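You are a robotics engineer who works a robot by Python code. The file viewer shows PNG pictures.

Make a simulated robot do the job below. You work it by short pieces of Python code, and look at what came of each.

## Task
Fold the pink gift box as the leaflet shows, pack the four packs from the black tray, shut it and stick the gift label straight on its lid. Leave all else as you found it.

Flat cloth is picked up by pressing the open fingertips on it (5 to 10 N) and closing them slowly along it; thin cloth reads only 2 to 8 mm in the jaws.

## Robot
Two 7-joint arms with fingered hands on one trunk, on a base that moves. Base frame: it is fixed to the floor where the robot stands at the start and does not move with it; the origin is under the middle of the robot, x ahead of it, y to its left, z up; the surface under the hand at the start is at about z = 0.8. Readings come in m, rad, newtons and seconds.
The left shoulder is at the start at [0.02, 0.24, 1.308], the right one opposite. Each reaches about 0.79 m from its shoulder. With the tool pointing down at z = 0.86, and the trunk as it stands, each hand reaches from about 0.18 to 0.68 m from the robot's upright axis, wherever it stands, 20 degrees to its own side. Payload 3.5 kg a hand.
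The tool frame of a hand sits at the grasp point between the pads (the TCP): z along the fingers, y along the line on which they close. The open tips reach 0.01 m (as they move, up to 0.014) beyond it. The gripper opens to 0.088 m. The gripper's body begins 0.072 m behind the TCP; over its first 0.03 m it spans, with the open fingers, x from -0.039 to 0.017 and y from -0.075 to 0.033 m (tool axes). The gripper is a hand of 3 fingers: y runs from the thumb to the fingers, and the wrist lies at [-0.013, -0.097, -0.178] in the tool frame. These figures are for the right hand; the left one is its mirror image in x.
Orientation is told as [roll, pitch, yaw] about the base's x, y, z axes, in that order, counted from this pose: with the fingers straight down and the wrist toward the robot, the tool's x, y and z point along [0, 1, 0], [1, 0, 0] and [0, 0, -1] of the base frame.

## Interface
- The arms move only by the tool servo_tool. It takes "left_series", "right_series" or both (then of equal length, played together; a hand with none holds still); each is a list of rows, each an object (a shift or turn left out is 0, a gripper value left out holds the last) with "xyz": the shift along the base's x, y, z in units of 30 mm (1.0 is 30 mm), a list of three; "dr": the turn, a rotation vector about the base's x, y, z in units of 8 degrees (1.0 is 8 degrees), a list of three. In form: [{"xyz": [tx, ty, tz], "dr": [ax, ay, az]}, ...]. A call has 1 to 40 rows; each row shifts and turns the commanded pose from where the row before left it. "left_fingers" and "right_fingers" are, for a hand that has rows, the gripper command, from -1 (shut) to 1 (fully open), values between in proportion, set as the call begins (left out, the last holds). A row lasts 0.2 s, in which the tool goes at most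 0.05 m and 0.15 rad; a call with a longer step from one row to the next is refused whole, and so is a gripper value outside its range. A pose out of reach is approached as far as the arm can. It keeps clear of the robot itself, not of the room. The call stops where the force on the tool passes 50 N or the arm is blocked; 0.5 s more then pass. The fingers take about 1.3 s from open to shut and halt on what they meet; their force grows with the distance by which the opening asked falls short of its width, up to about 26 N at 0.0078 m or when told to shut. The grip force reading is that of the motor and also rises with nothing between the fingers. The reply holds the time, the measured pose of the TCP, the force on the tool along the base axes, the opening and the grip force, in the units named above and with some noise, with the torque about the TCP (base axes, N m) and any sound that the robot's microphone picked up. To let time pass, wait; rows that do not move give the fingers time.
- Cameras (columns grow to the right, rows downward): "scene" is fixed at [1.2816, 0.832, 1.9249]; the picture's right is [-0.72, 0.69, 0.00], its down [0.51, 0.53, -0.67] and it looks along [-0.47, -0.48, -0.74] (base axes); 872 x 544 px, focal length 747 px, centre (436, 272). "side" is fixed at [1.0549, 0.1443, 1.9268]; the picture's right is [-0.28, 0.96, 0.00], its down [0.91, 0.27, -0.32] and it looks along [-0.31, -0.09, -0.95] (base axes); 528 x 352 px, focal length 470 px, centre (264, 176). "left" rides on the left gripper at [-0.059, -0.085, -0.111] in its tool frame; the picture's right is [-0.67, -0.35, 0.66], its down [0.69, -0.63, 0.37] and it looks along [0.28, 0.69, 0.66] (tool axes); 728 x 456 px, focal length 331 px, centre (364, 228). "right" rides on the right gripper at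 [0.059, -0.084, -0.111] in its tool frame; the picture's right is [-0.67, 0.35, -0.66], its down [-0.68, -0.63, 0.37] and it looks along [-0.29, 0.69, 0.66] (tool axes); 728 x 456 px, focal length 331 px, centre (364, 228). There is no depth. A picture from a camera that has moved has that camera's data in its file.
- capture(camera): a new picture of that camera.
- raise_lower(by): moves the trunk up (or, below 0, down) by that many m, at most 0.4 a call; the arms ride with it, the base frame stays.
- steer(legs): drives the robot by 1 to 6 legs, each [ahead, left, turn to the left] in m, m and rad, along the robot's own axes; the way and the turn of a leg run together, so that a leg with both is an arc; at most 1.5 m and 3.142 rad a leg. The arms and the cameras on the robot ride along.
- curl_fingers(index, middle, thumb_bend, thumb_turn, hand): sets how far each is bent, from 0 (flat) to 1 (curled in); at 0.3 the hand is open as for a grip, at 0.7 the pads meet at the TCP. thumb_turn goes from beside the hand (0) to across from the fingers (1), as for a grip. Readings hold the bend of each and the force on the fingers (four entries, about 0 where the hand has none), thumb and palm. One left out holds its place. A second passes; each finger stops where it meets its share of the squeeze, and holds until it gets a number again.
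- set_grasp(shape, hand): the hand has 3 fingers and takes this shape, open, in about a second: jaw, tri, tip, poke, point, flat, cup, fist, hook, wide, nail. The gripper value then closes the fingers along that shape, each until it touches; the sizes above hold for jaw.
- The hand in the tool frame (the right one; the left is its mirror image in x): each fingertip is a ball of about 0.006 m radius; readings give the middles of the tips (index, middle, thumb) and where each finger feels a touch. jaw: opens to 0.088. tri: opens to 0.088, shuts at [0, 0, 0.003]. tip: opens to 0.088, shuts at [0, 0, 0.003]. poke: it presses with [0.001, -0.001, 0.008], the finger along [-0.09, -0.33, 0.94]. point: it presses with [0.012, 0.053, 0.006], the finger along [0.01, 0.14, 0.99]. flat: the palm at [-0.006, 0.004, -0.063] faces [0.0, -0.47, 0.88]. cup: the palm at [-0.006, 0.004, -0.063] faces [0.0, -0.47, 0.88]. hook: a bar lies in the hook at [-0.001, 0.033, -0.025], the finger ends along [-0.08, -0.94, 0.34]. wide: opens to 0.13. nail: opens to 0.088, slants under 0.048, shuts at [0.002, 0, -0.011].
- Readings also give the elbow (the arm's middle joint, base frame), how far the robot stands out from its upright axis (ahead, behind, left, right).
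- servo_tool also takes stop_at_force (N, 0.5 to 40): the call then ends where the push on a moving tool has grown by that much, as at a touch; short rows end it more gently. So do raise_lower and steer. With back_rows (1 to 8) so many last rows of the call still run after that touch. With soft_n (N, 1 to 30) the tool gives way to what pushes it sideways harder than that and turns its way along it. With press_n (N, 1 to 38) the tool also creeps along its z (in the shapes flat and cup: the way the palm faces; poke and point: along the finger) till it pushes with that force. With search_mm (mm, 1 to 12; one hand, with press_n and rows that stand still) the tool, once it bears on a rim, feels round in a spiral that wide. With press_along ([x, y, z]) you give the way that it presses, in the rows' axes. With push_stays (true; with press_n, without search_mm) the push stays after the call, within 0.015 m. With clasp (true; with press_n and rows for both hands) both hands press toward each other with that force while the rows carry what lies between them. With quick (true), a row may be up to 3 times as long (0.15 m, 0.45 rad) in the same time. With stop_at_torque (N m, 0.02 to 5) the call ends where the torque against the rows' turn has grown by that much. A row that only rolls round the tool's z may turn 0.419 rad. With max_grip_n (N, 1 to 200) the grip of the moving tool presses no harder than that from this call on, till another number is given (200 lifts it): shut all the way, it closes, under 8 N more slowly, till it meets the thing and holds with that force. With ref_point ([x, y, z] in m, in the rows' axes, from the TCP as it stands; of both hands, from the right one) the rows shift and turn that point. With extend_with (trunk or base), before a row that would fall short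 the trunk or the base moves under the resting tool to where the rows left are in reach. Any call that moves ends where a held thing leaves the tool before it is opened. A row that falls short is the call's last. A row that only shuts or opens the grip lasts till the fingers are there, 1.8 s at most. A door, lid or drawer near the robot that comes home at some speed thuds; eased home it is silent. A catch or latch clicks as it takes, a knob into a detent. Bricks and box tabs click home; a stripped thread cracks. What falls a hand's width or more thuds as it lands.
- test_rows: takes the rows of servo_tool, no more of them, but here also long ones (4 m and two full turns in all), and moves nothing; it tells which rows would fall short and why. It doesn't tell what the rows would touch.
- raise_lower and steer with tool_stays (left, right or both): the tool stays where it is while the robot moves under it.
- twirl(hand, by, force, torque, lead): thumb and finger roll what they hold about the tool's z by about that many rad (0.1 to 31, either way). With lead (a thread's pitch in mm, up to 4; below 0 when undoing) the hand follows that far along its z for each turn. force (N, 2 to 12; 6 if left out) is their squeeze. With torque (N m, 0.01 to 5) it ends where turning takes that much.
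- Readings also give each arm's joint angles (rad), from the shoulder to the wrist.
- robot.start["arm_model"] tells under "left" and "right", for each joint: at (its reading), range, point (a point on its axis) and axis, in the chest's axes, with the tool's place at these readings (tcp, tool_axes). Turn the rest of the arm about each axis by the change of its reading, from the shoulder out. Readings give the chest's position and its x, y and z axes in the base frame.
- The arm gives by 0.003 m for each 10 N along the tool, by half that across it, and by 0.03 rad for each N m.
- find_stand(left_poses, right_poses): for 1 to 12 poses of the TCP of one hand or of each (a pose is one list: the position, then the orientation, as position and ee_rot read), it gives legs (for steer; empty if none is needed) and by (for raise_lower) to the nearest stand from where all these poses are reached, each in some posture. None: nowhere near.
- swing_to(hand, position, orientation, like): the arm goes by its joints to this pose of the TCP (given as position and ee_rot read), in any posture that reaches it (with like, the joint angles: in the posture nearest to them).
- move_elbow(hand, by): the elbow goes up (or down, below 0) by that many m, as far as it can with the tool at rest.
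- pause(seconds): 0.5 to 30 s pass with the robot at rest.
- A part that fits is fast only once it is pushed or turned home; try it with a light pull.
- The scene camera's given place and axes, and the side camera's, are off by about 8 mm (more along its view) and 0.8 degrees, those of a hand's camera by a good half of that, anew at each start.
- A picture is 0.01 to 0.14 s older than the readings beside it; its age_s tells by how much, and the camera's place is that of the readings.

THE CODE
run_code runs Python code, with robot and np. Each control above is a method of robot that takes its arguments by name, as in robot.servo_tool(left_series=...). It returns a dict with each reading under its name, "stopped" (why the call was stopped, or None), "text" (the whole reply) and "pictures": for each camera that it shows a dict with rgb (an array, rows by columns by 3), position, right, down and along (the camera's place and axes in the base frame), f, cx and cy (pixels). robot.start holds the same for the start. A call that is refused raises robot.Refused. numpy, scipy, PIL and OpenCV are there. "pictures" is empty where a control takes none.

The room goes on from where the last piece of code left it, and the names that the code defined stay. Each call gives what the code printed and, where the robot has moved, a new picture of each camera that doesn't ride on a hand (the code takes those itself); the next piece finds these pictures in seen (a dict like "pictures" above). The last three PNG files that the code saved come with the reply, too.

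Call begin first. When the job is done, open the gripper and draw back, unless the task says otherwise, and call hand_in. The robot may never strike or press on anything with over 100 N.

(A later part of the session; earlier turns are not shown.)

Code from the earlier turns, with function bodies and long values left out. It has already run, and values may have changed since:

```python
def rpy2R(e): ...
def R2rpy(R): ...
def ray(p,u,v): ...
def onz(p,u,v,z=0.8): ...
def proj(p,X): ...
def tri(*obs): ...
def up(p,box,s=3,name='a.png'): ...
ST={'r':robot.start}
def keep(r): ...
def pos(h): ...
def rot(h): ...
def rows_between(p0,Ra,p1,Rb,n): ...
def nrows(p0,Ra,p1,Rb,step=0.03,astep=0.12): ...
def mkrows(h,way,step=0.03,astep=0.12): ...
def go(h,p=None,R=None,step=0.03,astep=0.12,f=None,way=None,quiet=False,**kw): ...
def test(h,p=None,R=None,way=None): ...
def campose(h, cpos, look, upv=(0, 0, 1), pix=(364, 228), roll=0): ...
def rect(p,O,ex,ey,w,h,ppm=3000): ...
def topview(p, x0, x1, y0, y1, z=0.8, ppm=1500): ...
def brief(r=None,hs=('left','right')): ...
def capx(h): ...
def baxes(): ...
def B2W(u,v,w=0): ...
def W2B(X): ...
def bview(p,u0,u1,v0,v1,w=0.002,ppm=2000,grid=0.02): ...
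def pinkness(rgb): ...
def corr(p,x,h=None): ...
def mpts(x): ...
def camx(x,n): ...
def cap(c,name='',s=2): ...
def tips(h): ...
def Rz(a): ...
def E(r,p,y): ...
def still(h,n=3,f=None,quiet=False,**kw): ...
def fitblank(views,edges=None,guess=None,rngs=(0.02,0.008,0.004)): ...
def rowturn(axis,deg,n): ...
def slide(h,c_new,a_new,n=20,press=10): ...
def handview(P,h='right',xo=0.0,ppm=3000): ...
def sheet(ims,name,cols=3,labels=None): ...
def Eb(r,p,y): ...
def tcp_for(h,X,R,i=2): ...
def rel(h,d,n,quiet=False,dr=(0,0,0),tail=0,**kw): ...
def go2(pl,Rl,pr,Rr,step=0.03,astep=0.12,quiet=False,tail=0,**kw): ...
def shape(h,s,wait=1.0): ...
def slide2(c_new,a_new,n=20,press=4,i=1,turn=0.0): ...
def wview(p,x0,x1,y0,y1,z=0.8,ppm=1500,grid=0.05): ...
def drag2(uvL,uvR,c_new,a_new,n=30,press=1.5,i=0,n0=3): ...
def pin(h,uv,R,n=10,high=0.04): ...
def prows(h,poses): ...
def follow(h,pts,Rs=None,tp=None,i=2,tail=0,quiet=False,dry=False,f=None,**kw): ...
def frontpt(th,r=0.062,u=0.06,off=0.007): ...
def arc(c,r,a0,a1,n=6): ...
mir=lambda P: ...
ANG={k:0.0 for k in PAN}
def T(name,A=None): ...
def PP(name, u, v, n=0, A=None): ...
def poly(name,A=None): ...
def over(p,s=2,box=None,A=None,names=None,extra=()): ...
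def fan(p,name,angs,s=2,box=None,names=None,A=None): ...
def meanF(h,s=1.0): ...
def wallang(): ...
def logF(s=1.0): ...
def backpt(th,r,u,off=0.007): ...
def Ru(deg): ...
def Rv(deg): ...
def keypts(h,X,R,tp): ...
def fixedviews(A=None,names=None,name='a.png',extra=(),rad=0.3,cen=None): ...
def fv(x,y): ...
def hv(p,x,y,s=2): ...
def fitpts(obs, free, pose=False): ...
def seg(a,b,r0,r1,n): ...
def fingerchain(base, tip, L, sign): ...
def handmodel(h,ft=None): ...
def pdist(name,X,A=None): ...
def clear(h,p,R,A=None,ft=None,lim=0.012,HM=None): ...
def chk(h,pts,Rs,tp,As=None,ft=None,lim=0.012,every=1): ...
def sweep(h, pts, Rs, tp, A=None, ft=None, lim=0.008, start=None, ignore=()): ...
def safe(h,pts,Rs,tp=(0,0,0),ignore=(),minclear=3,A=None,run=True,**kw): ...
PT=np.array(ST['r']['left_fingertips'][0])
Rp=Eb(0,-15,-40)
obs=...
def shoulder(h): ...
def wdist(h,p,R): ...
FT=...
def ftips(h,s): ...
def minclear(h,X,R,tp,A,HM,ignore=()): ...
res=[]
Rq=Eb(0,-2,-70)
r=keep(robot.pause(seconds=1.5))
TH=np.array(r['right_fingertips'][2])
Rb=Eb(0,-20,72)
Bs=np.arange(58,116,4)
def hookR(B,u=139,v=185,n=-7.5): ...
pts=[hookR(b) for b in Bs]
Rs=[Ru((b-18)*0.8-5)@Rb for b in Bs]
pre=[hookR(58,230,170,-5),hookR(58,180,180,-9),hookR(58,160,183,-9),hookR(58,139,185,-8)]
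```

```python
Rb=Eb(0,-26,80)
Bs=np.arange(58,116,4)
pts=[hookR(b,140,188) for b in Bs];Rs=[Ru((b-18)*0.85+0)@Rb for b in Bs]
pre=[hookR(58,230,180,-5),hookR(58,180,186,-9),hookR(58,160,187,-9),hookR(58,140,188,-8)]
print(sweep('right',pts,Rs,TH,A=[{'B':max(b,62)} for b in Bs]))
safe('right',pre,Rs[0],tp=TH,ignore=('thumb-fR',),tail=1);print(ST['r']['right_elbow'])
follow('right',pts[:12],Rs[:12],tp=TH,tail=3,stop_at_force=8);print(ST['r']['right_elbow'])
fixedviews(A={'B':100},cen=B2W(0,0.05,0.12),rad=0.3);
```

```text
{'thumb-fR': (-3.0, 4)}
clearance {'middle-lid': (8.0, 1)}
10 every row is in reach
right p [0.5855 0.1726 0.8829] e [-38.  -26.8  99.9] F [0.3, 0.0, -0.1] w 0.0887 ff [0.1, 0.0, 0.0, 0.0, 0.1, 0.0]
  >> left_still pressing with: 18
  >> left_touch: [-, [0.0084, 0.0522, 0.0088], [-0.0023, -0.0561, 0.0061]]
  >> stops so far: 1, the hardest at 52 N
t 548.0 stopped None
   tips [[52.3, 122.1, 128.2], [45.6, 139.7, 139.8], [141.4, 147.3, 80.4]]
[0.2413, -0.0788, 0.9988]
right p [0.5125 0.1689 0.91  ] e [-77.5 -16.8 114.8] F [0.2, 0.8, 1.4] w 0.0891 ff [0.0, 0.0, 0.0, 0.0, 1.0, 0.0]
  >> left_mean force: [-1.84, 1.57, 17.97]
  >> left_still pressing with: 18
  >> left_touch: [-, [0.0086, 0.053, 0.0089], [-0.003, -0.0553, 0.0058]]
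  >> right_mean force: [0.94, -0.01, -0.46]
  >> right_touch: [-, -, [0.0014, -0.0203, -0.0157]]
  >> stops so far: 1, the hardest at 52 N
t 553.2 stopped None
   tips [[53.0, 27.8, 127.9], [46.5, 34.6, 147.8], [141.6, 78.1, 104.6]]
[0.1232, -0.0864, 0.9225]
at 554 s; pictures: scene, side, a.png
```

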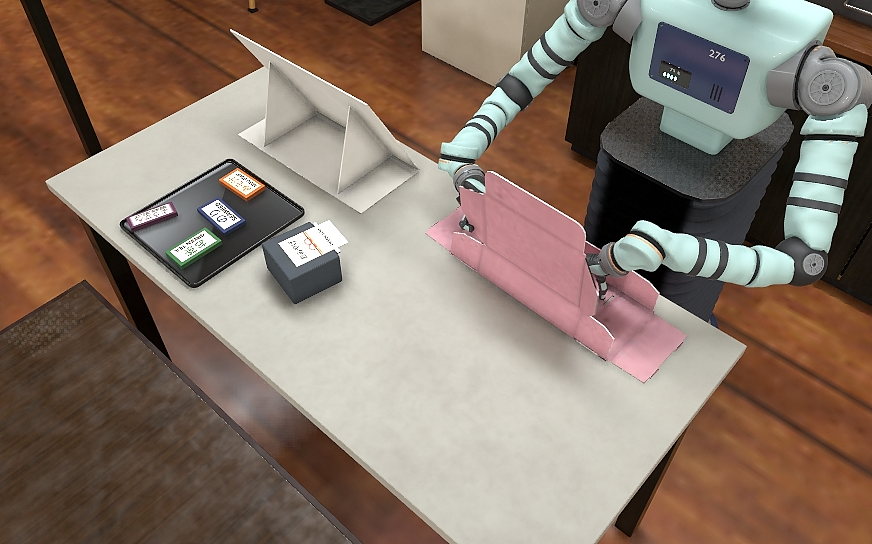

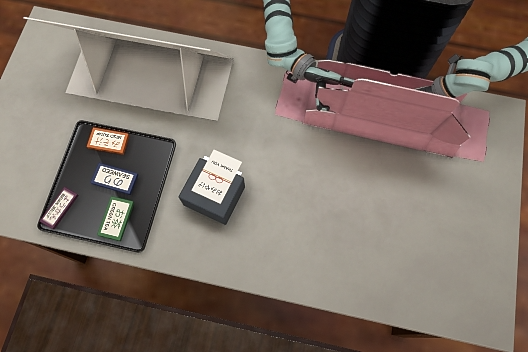

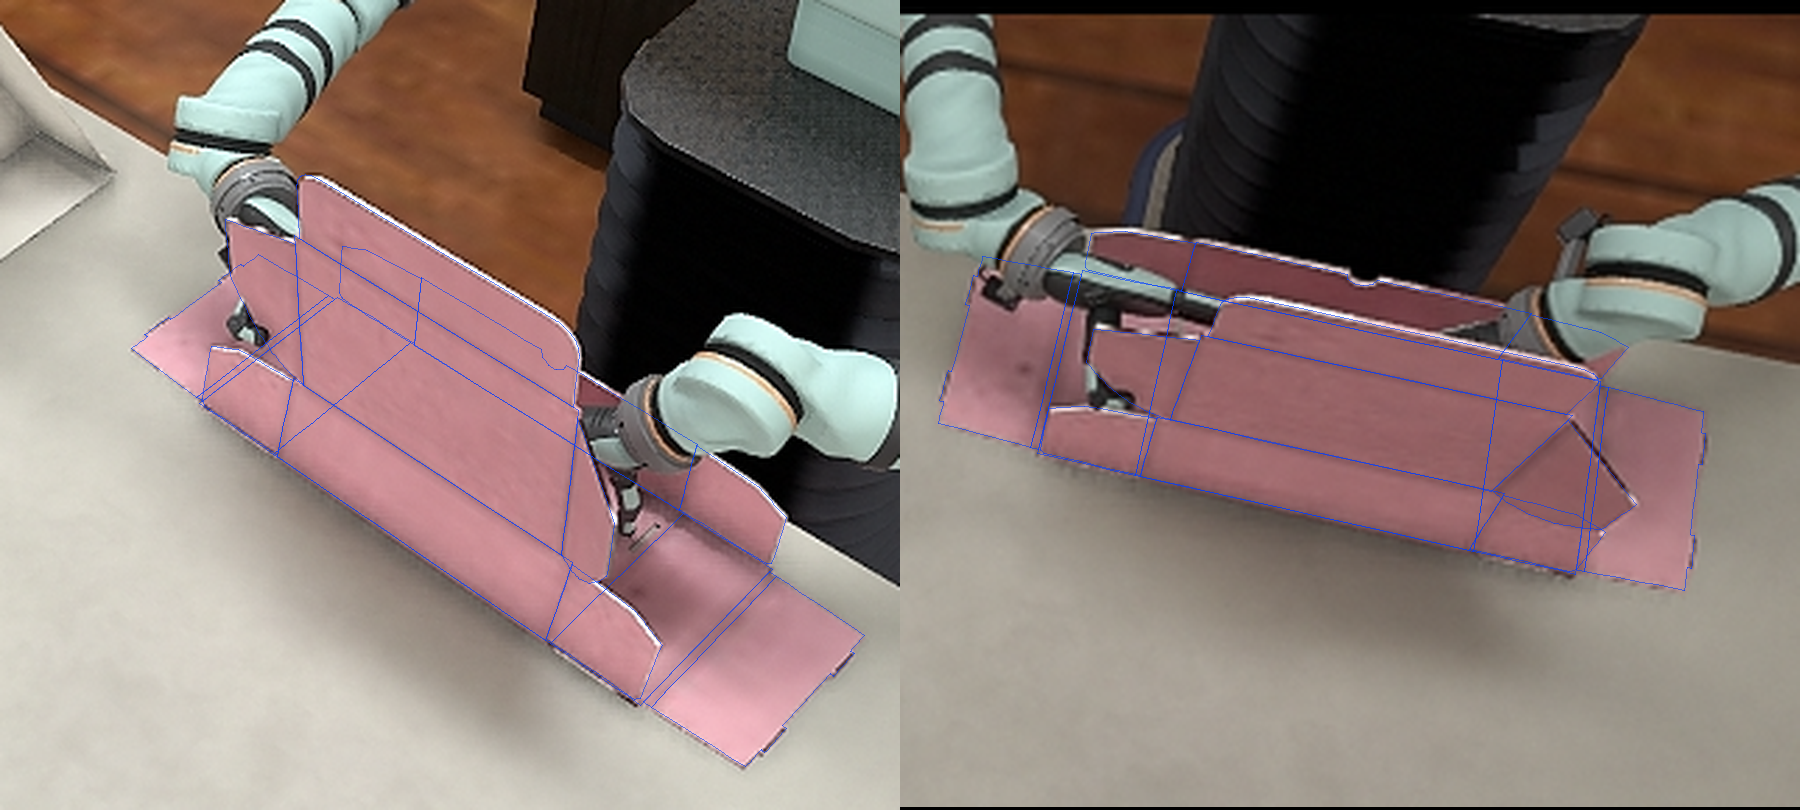

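```python
for k in range(10,4,-1):
    follow('right',[pts[k]],[Rs[k]],tp=TH,tail=2,quiet=True)
    print(Bs[k],ST['r']['right_finger forces'][4],ST['r'].get('right_mean force'))
ANG['B']=85
fixedviews(cen=B2W(0,0.05,0.12),rad=0.3);
```

```text
98 2.1 [0.5, -0.84, -0.87]
94 1.6 [0.61, -0.29, -1.03]
90 0.6 [0.52, 0.22, 0.08]
86 1.3 [-0.01, -0.37, -1.19]
82 1.7 [0.39, -1.28, -1.28]
78 0.6 [0.07, -0.37, -0.84]
at 561 s; pictures: scene, side, a.png
```

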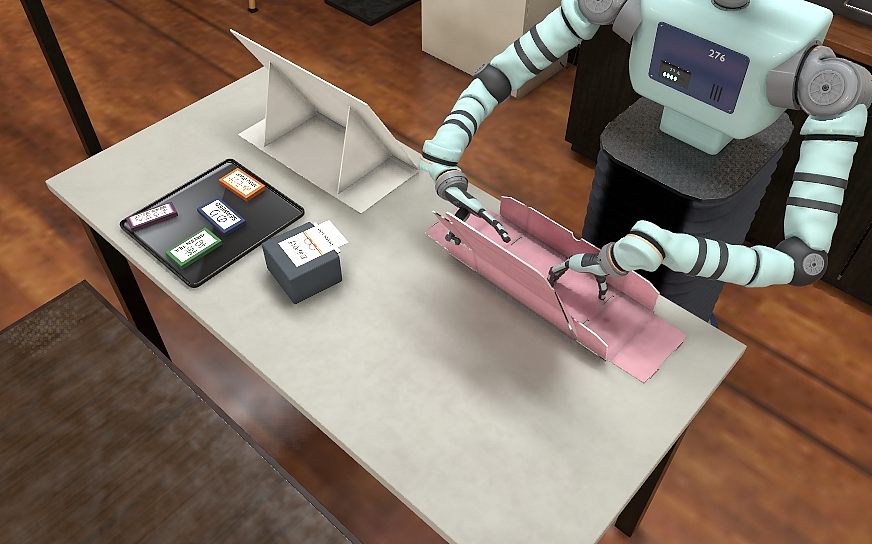

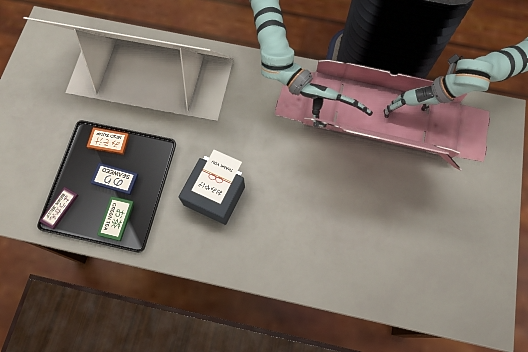

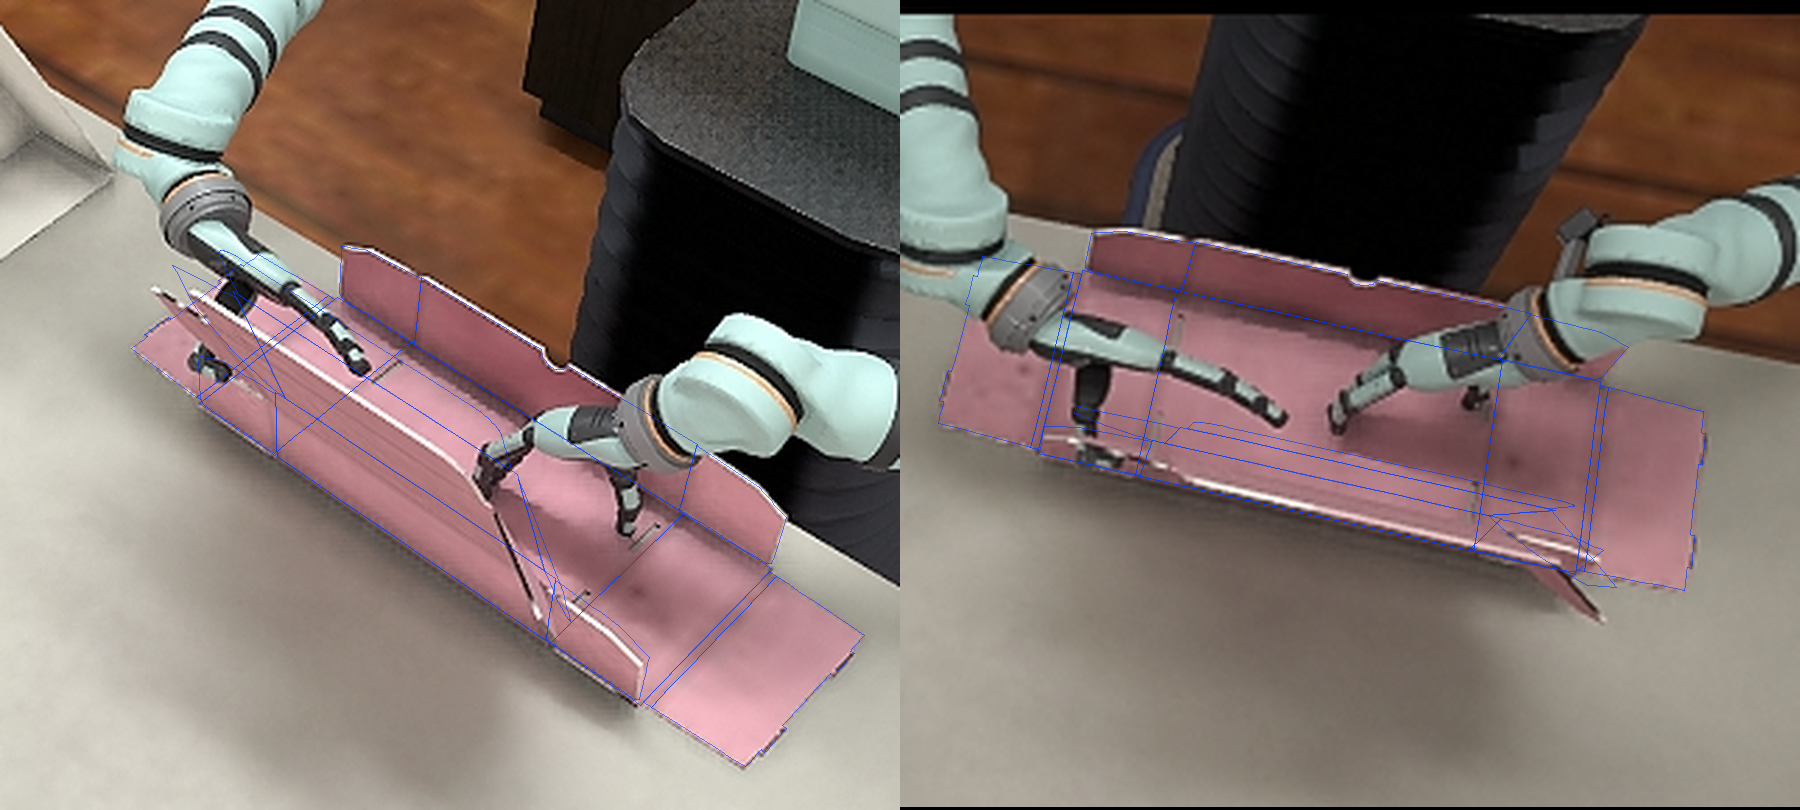

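```python
ANG['B']=77
Rq=Eb(0,-2,-22)
safe('left',[B2W(-0.06,-0.015,0.05),B2W(-0.16,0.0,0.07),B2W(-0.238,0.0,0.06),B2W(-0.238,0.0,0.04)],[rot('left'),Eb(0,-2,-60),Rq,Rq],ignore=('base','table'),quiet=True)
pin('left',(-0.238,0.0),Rq,n=18,high=0.04)
Bs=np.arange(78,135,4)
pts=[hookR(b,140,188) for b in Bs];Rs=[Ru(min((b-18)*0.85,51+(b-78)*0.65))@Rb for b in Bs]
print(sweep('right',pts,Rs,TH,A=[{'B':b} for b in Bs],lim=0.015))
print(clear('left',pos('left'),rot('left'),{'B':134,'lid':-10},lim=0.02))
follow('right',pts,Rs,tp=TH,dry=True)
```

```text
10 every row is in reach
left p [0.418  0.5205 0.8104] e [  0.   -2.  -19.9] F [-3.6, 2.1, 20.1] w 0.0805 ff [0.0, 4.7, 0.0, 0.1, 14.2, 0.0]
  >> left_mean force: [-0.23, 0.65, 14.94]
  >> left_still pressing with: 18
  >> left_touch: [-, [0.0083, 0.053, 0.0091], [-0.0023, -0.0563, 0.0049]]
  >> right_mean force: [0.2, 0.45, -0.2]
  >> right_touch: [-, -, [0.0026, -0.0202, -0.0165]]
  >> stops so far: 1, the hardest at 52 N
t 570.7 stopped None
{'thumbbase-fR': (10.0, 13), 'thumb-fR': (-4.0, 14), 'cam-IR': (-7.0, 14), 'cam-table': (-6.0, 14), 'palm-eFR': (12.0, 14), 'ring-eFR': (13.0, 14)}
['index-eBL:13', 'index-SL:13', 'index-spL:7', 'middle-spL:18', 'index-IL:2', 'middle-IL:1', 'thumb-IL:0', 'index-table:4', 'middle-table:3', 'thumb-table:2']
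15 every row is in reach
at 571 s; pictures: scene, side
```

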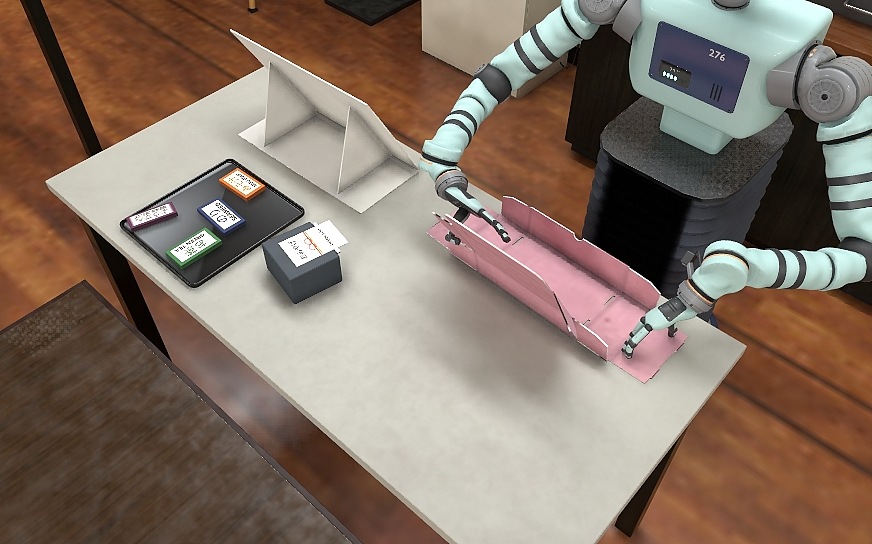

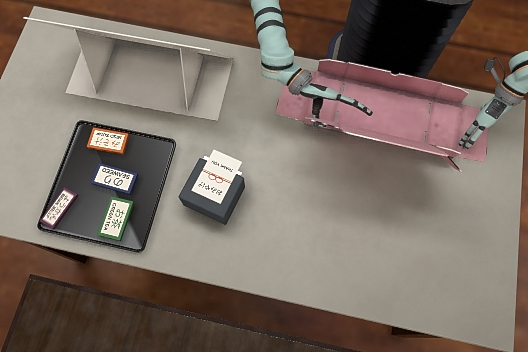

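```python
for k,ye in ((0.2,80),(0.2,92),(0.3,92),(0.1,95),(0.35,85)):
    Rs=[Ru(51+(b-78)*k)@Eb(0,-26,80+(ye-80)*(b-78)/56) for b in Bs]
    print(k,ye,sweep('right',pts,Rs,TH,A=[{'B':b,'lid':-18+(b-78)*0.1} for b in Bs],lim=0.02))
```

```text
0.2 80 {'thumbbase-fR': (-0.0, 14), 'thumb-fR': (-4.0, 9), 'middle-lid': (-7.0, 14), 'index-lid': (5.0, 14), 'middle-fR': (3.0, 14), 'palm-fR': (6.0, 14), 'palm-lid': (17.0, 14), 'index-fR': (19.0, 14)}
0.2 92 {'thumbbase-fR': (-6.0, 14), 'thumb-fR': (-4.0, 6), 'middle-lid': (4.0, 14), 'palm-fR': (-0.0, 14), 'middle-fR': (9.0, 14), 'palm-lid': (16.0, 14)}
0.3 92 {'thumbbase-fR': (-4.0, 14), 'thumb-fR': (-4.0, 7), 'middle-lid': (9.0, 14), 'palm-fR': (7.0, 14), 'middle-fR': (15.0, 14)}
0.1 95 {'thumbbase-fR': (-10.0, 14), 'thumb-fR': (-4.0, 5), 'middle-lid': (4.0, 14), 'palm-fR': (-9.0, 14), 'middle-fR': (4.0, 14), 'palm-lid': (12.0, 14), 'index-lid': (19.0, 14), 'index-fR': (18.0, 14)}
0.35 85 {'thumbbase-fR': (0.0, 14), 'thumb-fR': (-3.0, 0), 'middle-lid': (2.0, 14), 'index-lid': (18.0, 14), 'middle-fR': (15.0, 14), 'palm-fR': (13.0, 14)}
at 571 s; pictures: none, as the robot has not moved
```

```python
Rs=[Ru(51+(b-78)*0.45)@Eb(0,-26,80+4*(b-78)/56) for b in Bs]
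b=sweep('right',pts,Rs,TH,A=[{'B':b,'lid':-18+(b-78)*0.1} for b in Bs],lim=0.02);print(b)
assert all(v[0]>3 for k,v in b.items() if not k.startswith('thumb'))
r=follow('right',pts,Rs,tp=TH,tail=3,stop_at_force=10);keep(robot.pause(seconds=3))
fixedviews(A={'B':130,'lid':-14},cen=B2W(0,0.02,0.12),rad=0.3,name='b.png')
follow('right',pts[:-1][::-1],Rs[:-1][::-1],tp=TH,tail=3)
ANG['B']=88
fixedviews(cen=B2W(0,0.05,0.12),rad=0.3);
```

```text
{'thumbbase-fR': (2.0, 14), 'thumb-fR': (-3.0, 0), 'middle-lid': (6.0, 14), 'cam-IR': (14.0, 14), 'palm-fR': (20.0, 14), 'cam-table': (16.0, 14)}
right p [0.4536 0.166  0.8901] e [-79.5 -11.3 116.5] F [1.4, 0.2, 1.7] w 0.0889 ff [0.1, 0.0, 0.0, 0.0, 1.9, 0.0]
  >> left_mean force: [-1.53, 0.17, 17.81]
  >> left_still pressing with: 18
  >> left_touch: [-, [0.0075, 0.0533, 0.0093], [-0.002, -0.0562, 0.0049]]
  >> right_mean force: [1.55, -0.29, 1.38]
  >> right_touch: [-, -, [0.0031, -0.0212, -0.0152]]
  >> stops so far: 1, the hardest at 52 N
t 578.5 stopped None
   tips [[53.6, -33.4, 99.7], [45.5, -28.1, 119.5], [143.3, 19.7, 87.2]]
right p [0.5548 0.1761 0.9049] e [-57.  -23.2 107.7] F [0.2, -1.4, -0.4] w 0.0888 ff [0.1, 0.0, 0.0, 0.0, 1.0, 0.0]
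  >> left_mean force: [-0.56, 1.28, 17.88]
  >> left_still pressing with: 18
  >> left_touch: [-, [0.0079, 0.0527, 0.0093], [-0.0034, -0.0567, 0.0049]]
  >> right_mean force: [-0.31, -0.64, -0.37]
  >> right_touch: [-, -, [-0.0057, -0.0314, -0.0303]]
  >> stops so far: 1, the hardest at 52 N
t 586.7 stopped None
   tips [[47.4, 79.7, 139.1], [40.8, 93.0, 155.4], [136.3, 118.7, 100.6]]
at 587 s; pictures: scene, side, b.png, a.png
```

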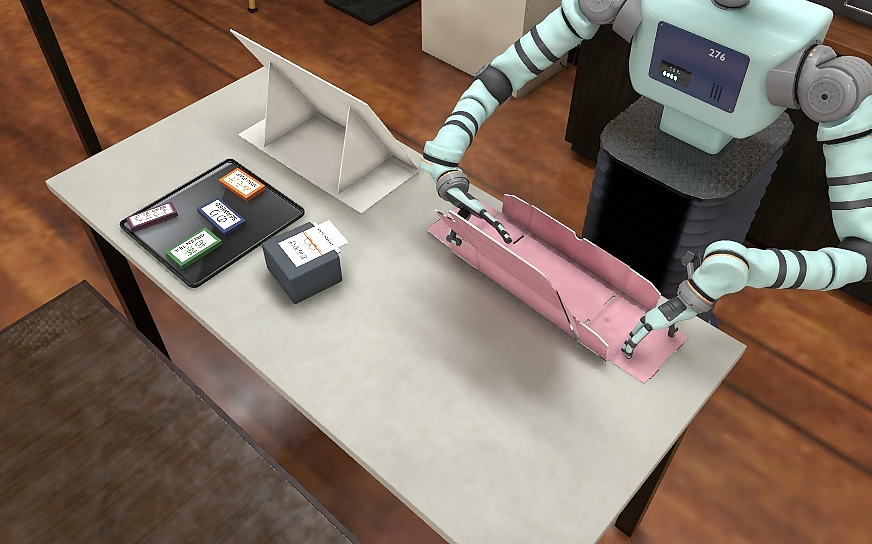

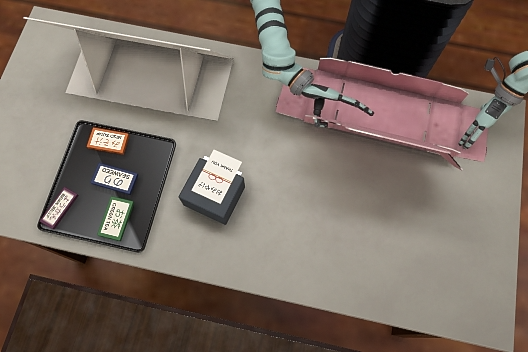

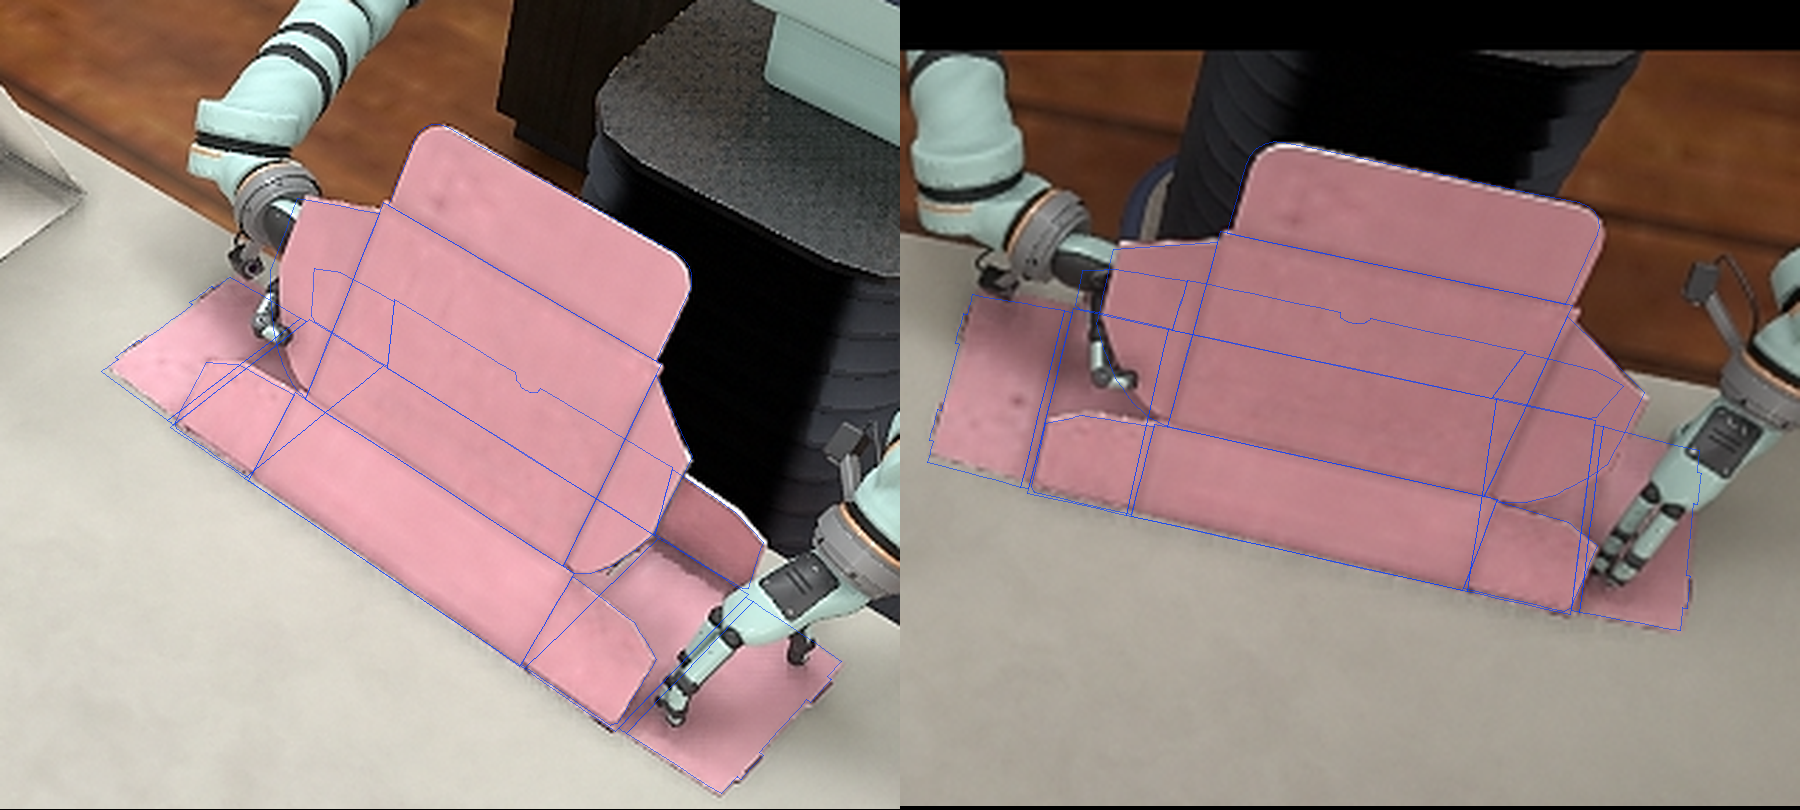

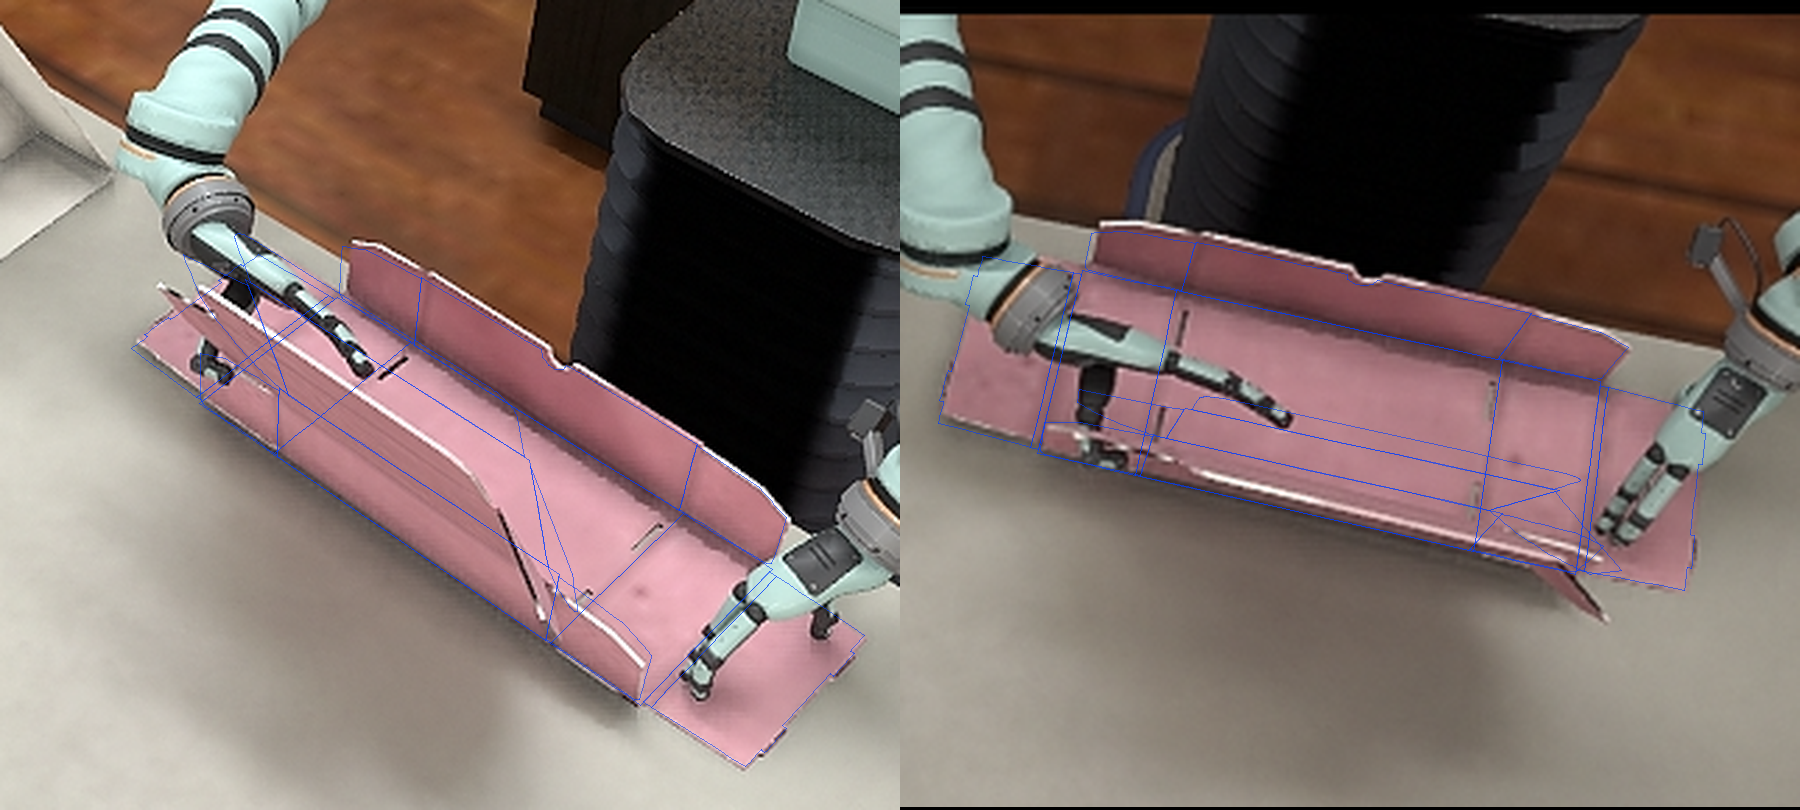

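```python
U,V,W=baxes()
rel('right',U*0.015-W*0.006,5,tail=2)
rel('right',U*0.07-V*0.01,8,tail=2,stop_at_force=6)
fixedviews(cen=B2W(0,0.05,0.12),rad=0.3);
```

```text
right p [0.5558 0.1605 0.8981] e [-57.  -23.2 107.7] F [-0.3, -0.3, -0.1] w 0.0884 ff [0.0, 0.0, 0.0, 0.0, 0.0, 0.0]
  >> left_mean force: [-3.23, 1.79, 18.96]
  >> left_still pressing with: 18
  >> left_touch: [-, [0.0085, 0.0528, 0.0098], [-0.0034, -0.0567, 0.0057]]
  >> right_mean force: [0.53, -0.15, 0.13]
  >> stops so far: 1, the hardest at 52 N
t 590.8 stopped None
   tips [[63.0, 80.0, 132.3], [56.4, 93.4, 148.6], [152.1, 118.2, 94.6]]
right p [0.5497 0.0916 0.8991] e [-57.1 -23.2 107.8] F [0.0, 0.5, 0.8] w 0.0884 ff [0.0, 0.1, 0.0, 0.0, 0.0, 0.1]
  >> left_mean force: [-2.62, 2.62, 18.37]
  >> left_still pressing with: 18
  >> left_touch: [-, [0.0079, 0.0529, 0.01], [-0.0031, -0.0564, 0.0063]]
  >> right_mean force: [0.26, -0.33, -0.04]
  >> stops so far: 1, the hardest at 52 N
t 594.4 stopped None
   tips [[131.6, 71.1, 133.3], [125.0, 84.5, 149.6], [220.7, 109.4, 95.6]]
at 595 s; pictures: scene, side, a.png
```

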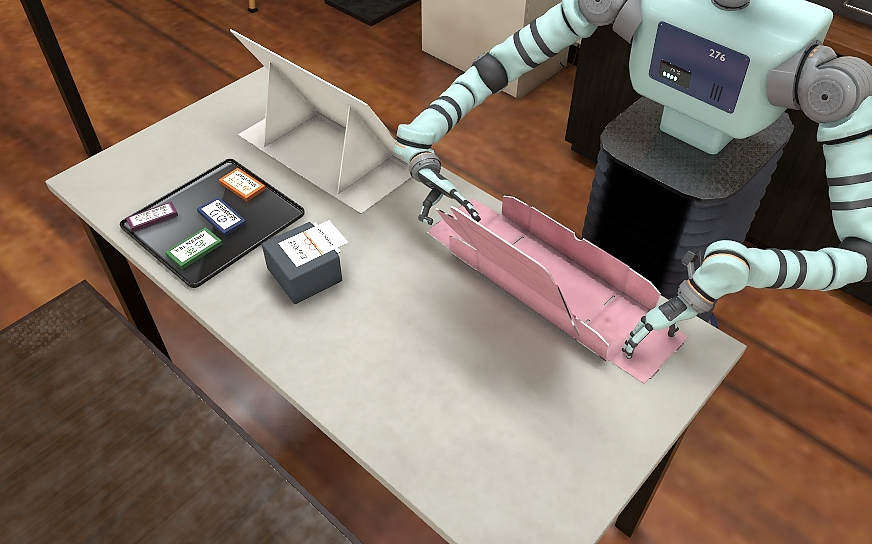

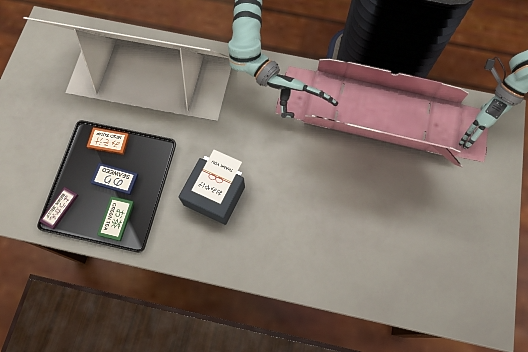

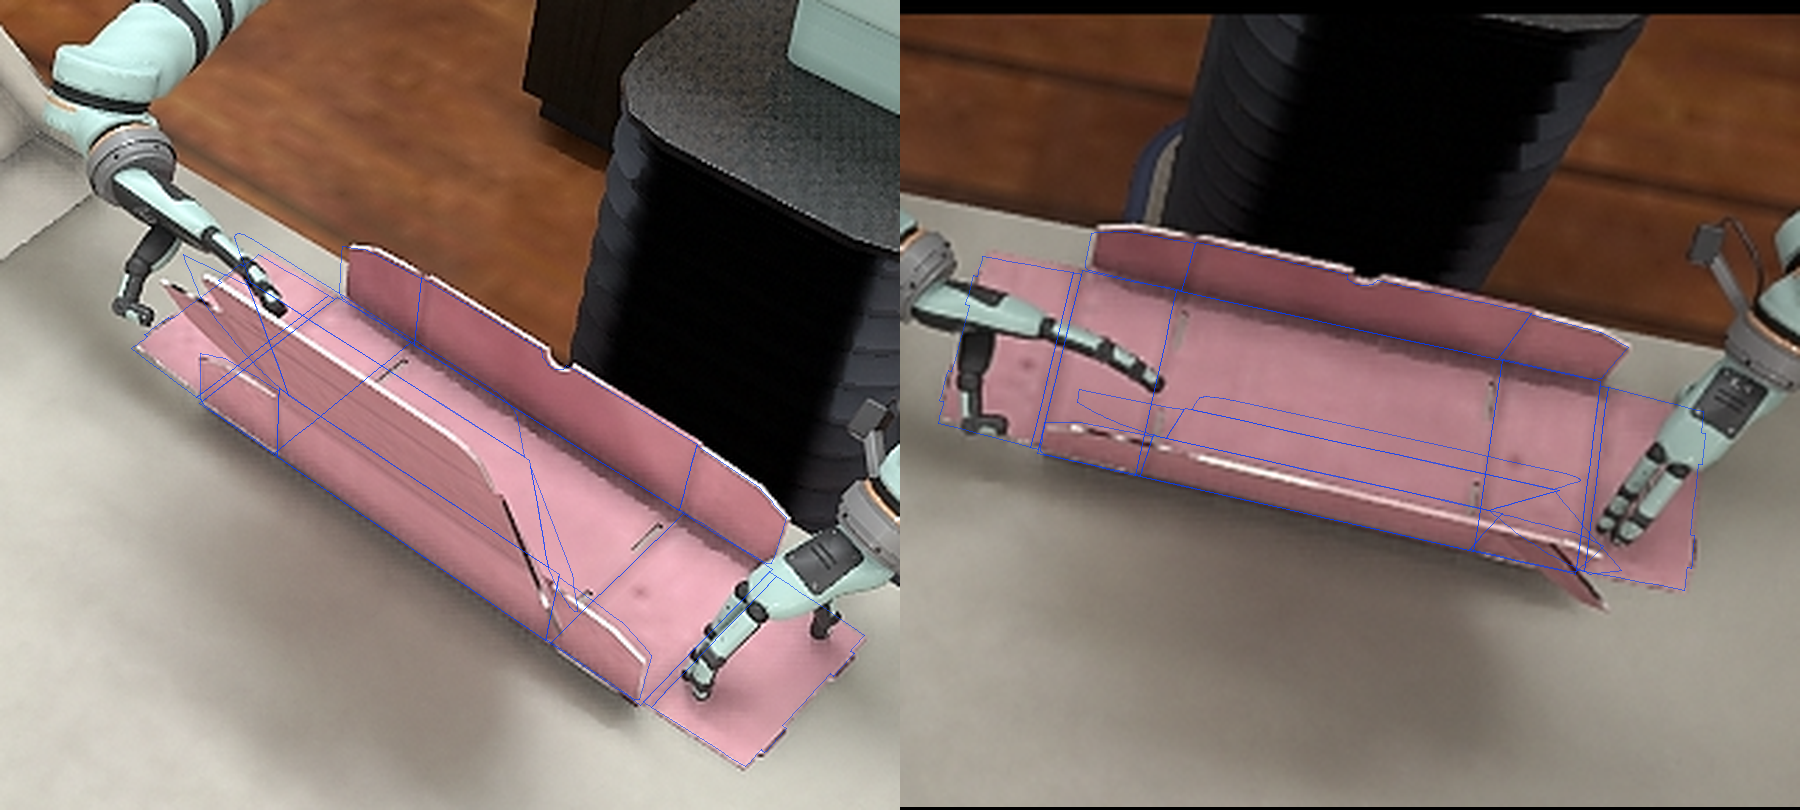

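```python
obs=[('IL',-275,73,fv(746,768)),('IR',275,73,fv(136,345)),('eBL',-196.5,135,fv(645,660)),('lid',-112,308,fv(499,494)),('fL',-176.5,279,fv(548,607)),('fR',176.5,279,fv(163,280)),('eFL',-196.5,-135,fv(787,518)),('eFR',196.5,-135,fv(351,245)),
('fL',-176.5,279,fv(1604,606)),('eBL',-196.5,135,fv(1600,554)),('eBR',196.5,135,fv(1046,429)),('IL',-275,73,fv(1686,590)),('IR',275,73,fv(942,418)),('eFL',-196.5,-135,fv(1628,348)),('eFR',196.5,-135,fv(1098,228)),('IR',275,-73,fv(986,252))]
ANG['B']=80;fitpts(obs,['F','B','lid','fL','fR'],pose=True)
Bs=np.arange(78,135,4)
pts=[hookR(b,145,189) for b in Bs];Rs=[Ru(51+(b-78)*0.45)@Eb(0,-26,80+4*(b-78)/56) for b in Bs]
pre=[hookR(76,185,188,-8),hookR(76,165,189,-8),hookR(76,145,189,-8)]
safe('right',pre,Rs[0],tp=TH,ignore=('thumb-fR',),tail=1)
r=follow('right',pts,Rs,tp=TH,tail=3,stop_at_force=10);keep(robot.pause(seconds=4))
back=[hookR(b,147,189) for b in Bs[3:-1][::-1]]
follow('right',back,Rs[3:-1][::-1],tp=TH,tail=3)
fixedviews(A={'B':90},cen=B2W(0,0.05,0.12),rad=0.3);
```

```text
{'F': 91.7, 'B': 81.4, 'lid': -18.5, 'fL': -32.9, 'fR': -0.2} [0.4266 0.2835 0.8   ] 1.700879448309581 res mm [-0.4 -0.4  0.2  0.2  0.9  0.7  0.8 -0.4 -1.1 -0.6 -1.3 -1.1  1.8  0.4 -2.4 -0.4  2.6  1.9  2.   0.8 -1.3 -2.5 -0.8  0.5 -1.5 -0.7  2.3 -0.9 -2.4
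  0.1  0.2 -0.4]
3 every row is in reach
right p [0.5574 0.1663 0.9017] e [-56.3 -23.4 107. ] F [-0.4, -0.4, -0.2] w 0.0884 ff [0.0, 0.1, 0.0, 0.0, 0.0, 0.0]
  >> left_still pressing with: 18
  >> left_touch: [-, [0.0085, 0.0528, 0.0094], [-0.0028, -0.0562, 0.0058]]
  >> stops so far: 1, the hardest at 52 N
t 598.1 stopped None
   tips [[56.9, 85.7, 136.4], [50.3, 99.2, 152.5], [145.9, 123.6, 98.3]]
right p [0.4526 0.1649 0.8921] e [-80.2 -11.3 116.2] F [1.9, 1.4, 0.9] w 0.0891 ff [0.1, 0.0, 0.1, 0.0, 1.2, 0.1]
  >> left_mean force: [-1.64, 1.57, 18.51]
  >> left_still pressing with: 18
  >> left_touch: [-, [0.0077, 0.0523, 0.0087], [-0.0032, -0.055, 0.0057]]
  >> right_mean force: [1.1, 0.17, 1.03]
  >> right_touch: [-, -, [0.003, -0.021, -0.0152]]
  >> stops so far: 1, the hardest at 52 N
t 603.8 stopped None
   tips [[55.5, -31.2, 101.3], [47.5, -26.1, 121.2], [145.2, 22.3, 90.2]]
right p [0.5308 0.1616 0.9126] e [-61.9 -21.4 109.3] F [0.2, 0.0, -0.1] w 0.0883 ff [0.1, 0.0, 0.0, 0.1, 0.0, 0.0]
  >> left_mean force: [-2.23, 2.21, 18.1]
  >> left_still pressing with: 18
  >> left_touch: [-, [0.0085, 0.0531, 0.0086], [-0.0029, -0.0549, 0.0058]]
  >> right_mean force: [0.19, 0.29, 0.11]
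  >> stops so far: 1, the hardest at 52 N
t 611.0 stopped None
   tips [[60.7, 55.7, 142.6], [53.9, 67.6, 159.9], [149.0, 97.3, 107.6]]
at 612 s; pictures: scene, side, a.png
```

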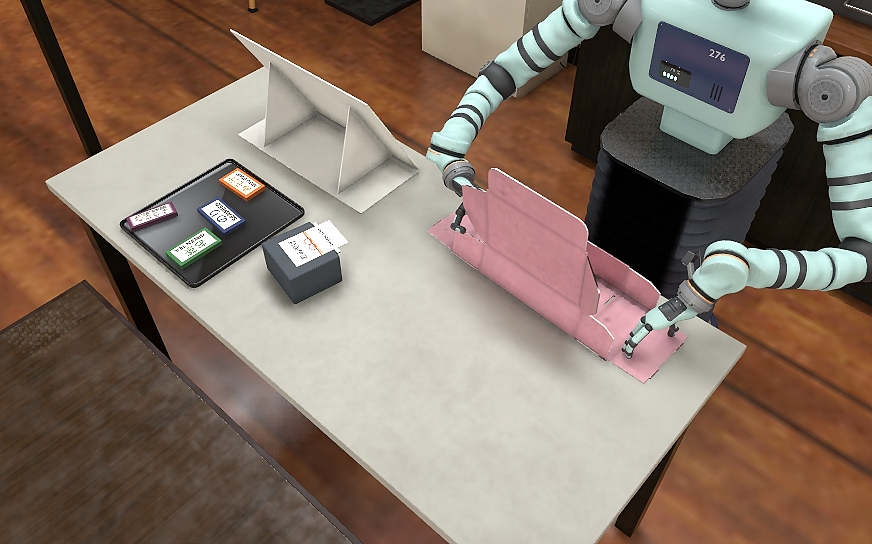

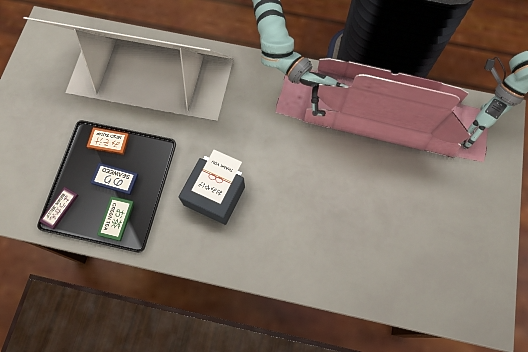

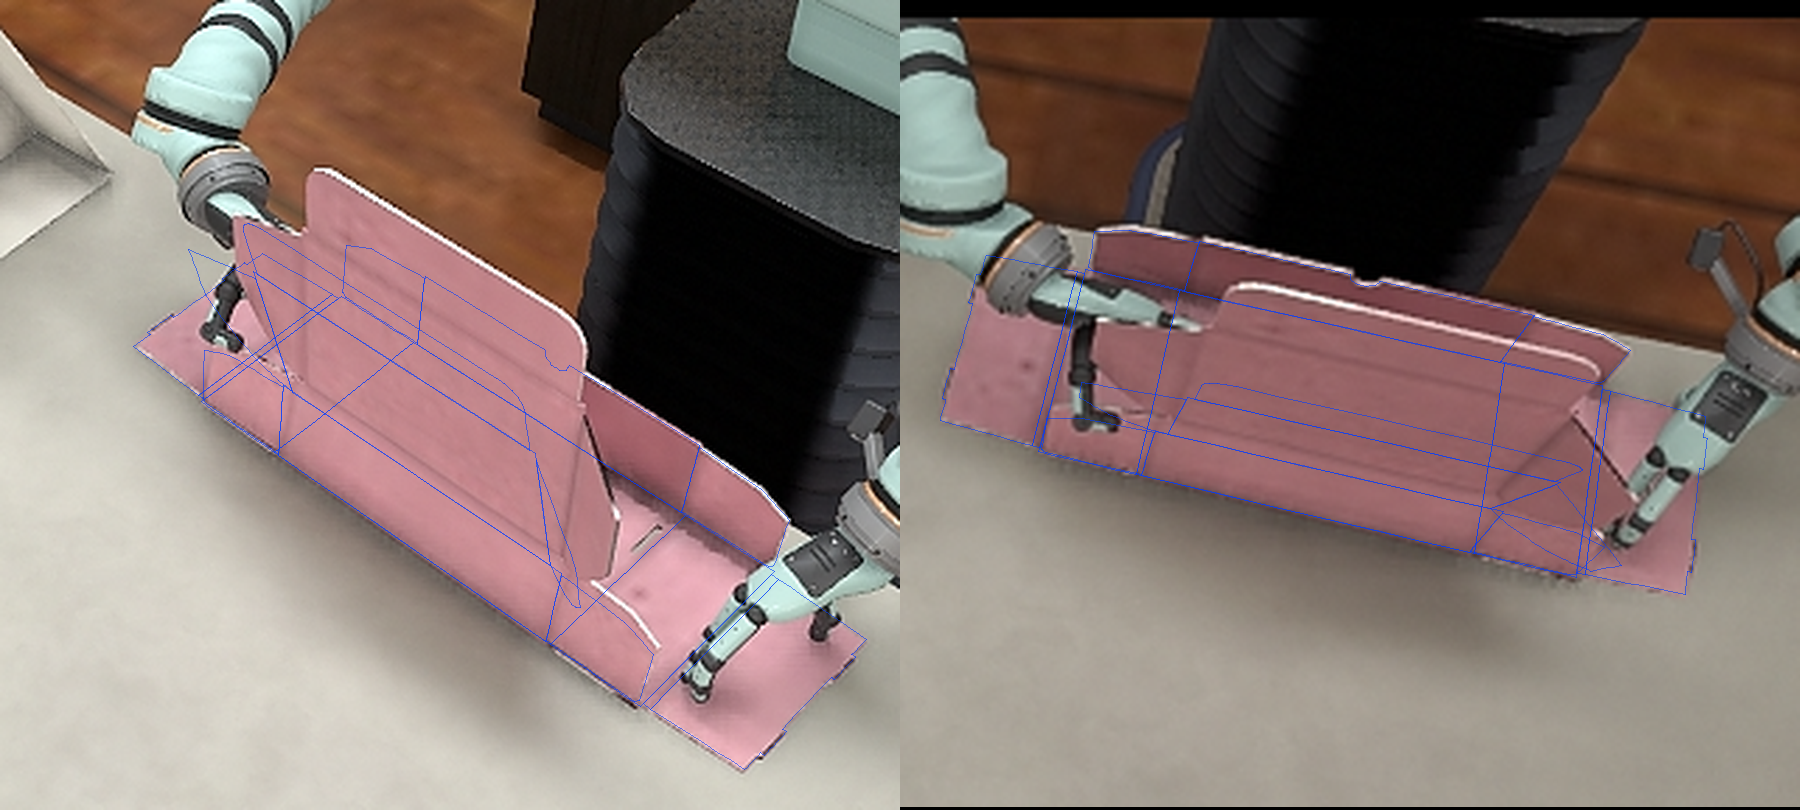

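```python
obs=[('eBL',-196.5,135,fv(657,647)),('lid',-112,308,fv(584,405)),('fL',-176.5,279,fv(619,517)),('fR',176.5,279,fv(234,217)),('fL',-176.5,279,fv(1637,501)),('lid',-112,308,fv(1574,412)),('lid',112,308,fv(304,234))]
ANG['B']=96;fitpts(obs,['B','lid','fL','fR'])
U,V,W=baxes()
t=W2B(tips('right')[1]);vl=W2B(PP('lid',50,79.5+t[2]*1000+3,7,{'B':86.5}));print(t,vl)
rel('right',V*(vl[1]-t[1])+U*0.006,8,tail=2,stop_at_force=5)
rel('right',-V*0.03+U*0.02,6,tail=2)
ANG['B']=90
fixedviews(cen=B2W(0,0.05,0.12),rad=0.3);
```

```text
{'B': 98.9, 'lid': -14.5, 'fL': -32.4, 'fR': 1.7} [0.4266 0.2835 0.8   ] 1.700879448309581 res mm [ 2.6  0.5 -0.3  0.6 -0.4  1.1 -1.9 -2.4  0.8 -0.   0.4 -0.8 -1.9 -2.8]
[0.0539 0.0676 0.1599] [0.05   0.1051 0.1615]
right p [0.5692 0.1589 0.9122] e [-62.  -21.4 109. ] F [-0.2, 0.6, 0.0] w 0.0883 ff [0.0, 0.1, 0.0, 0.1, 0.0, 0.1]
  >> left_mean force: [-2.38, 1.94, 18.33]
  >> left_still pressing with: 18
  >> left_touch: [-, [0.0084, 0.0534, 0.0083], [-0.0026, -0.0551, 0.0053]]
  >> right_mean force: [0.2, -0.02, -0.09]
  >> stops so far: 1, the hardest at 52 N
t 615.9 stopped None
   tips [[64.3, 94.3, 142.2], [59.5, 105.5, 160.1], [152.8, 135.5, 107.2]]
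right p [0.5406 0.138  0.9089] e [-62.  -21.4 109. ] F [-0.6, 0.7, 0.5] w 0.0883 ff [0.0, 0.1, 0.1, 0.0, 0.0, 0.0]
  >> left_mean force: [-1.27, 1.98, 18.83]
  >> left_still pressing with: 18
  >> left_touch: [-, [0.0085, 0.0518, 0.0099], [-0.003, -0.0546, 0.006]]
  >> right_mean force: [-0.07, -0.37, 0.26]
  >> stops so far: 1, the hardest at 52 N
t 617.7 stopped None
   tips [[84.4, 65.0, 138.9], [79.6, 76.2, 156.8], [172.8, 106.3, 103.9]]
at 618 s; pictures: scene, side, a.png
```

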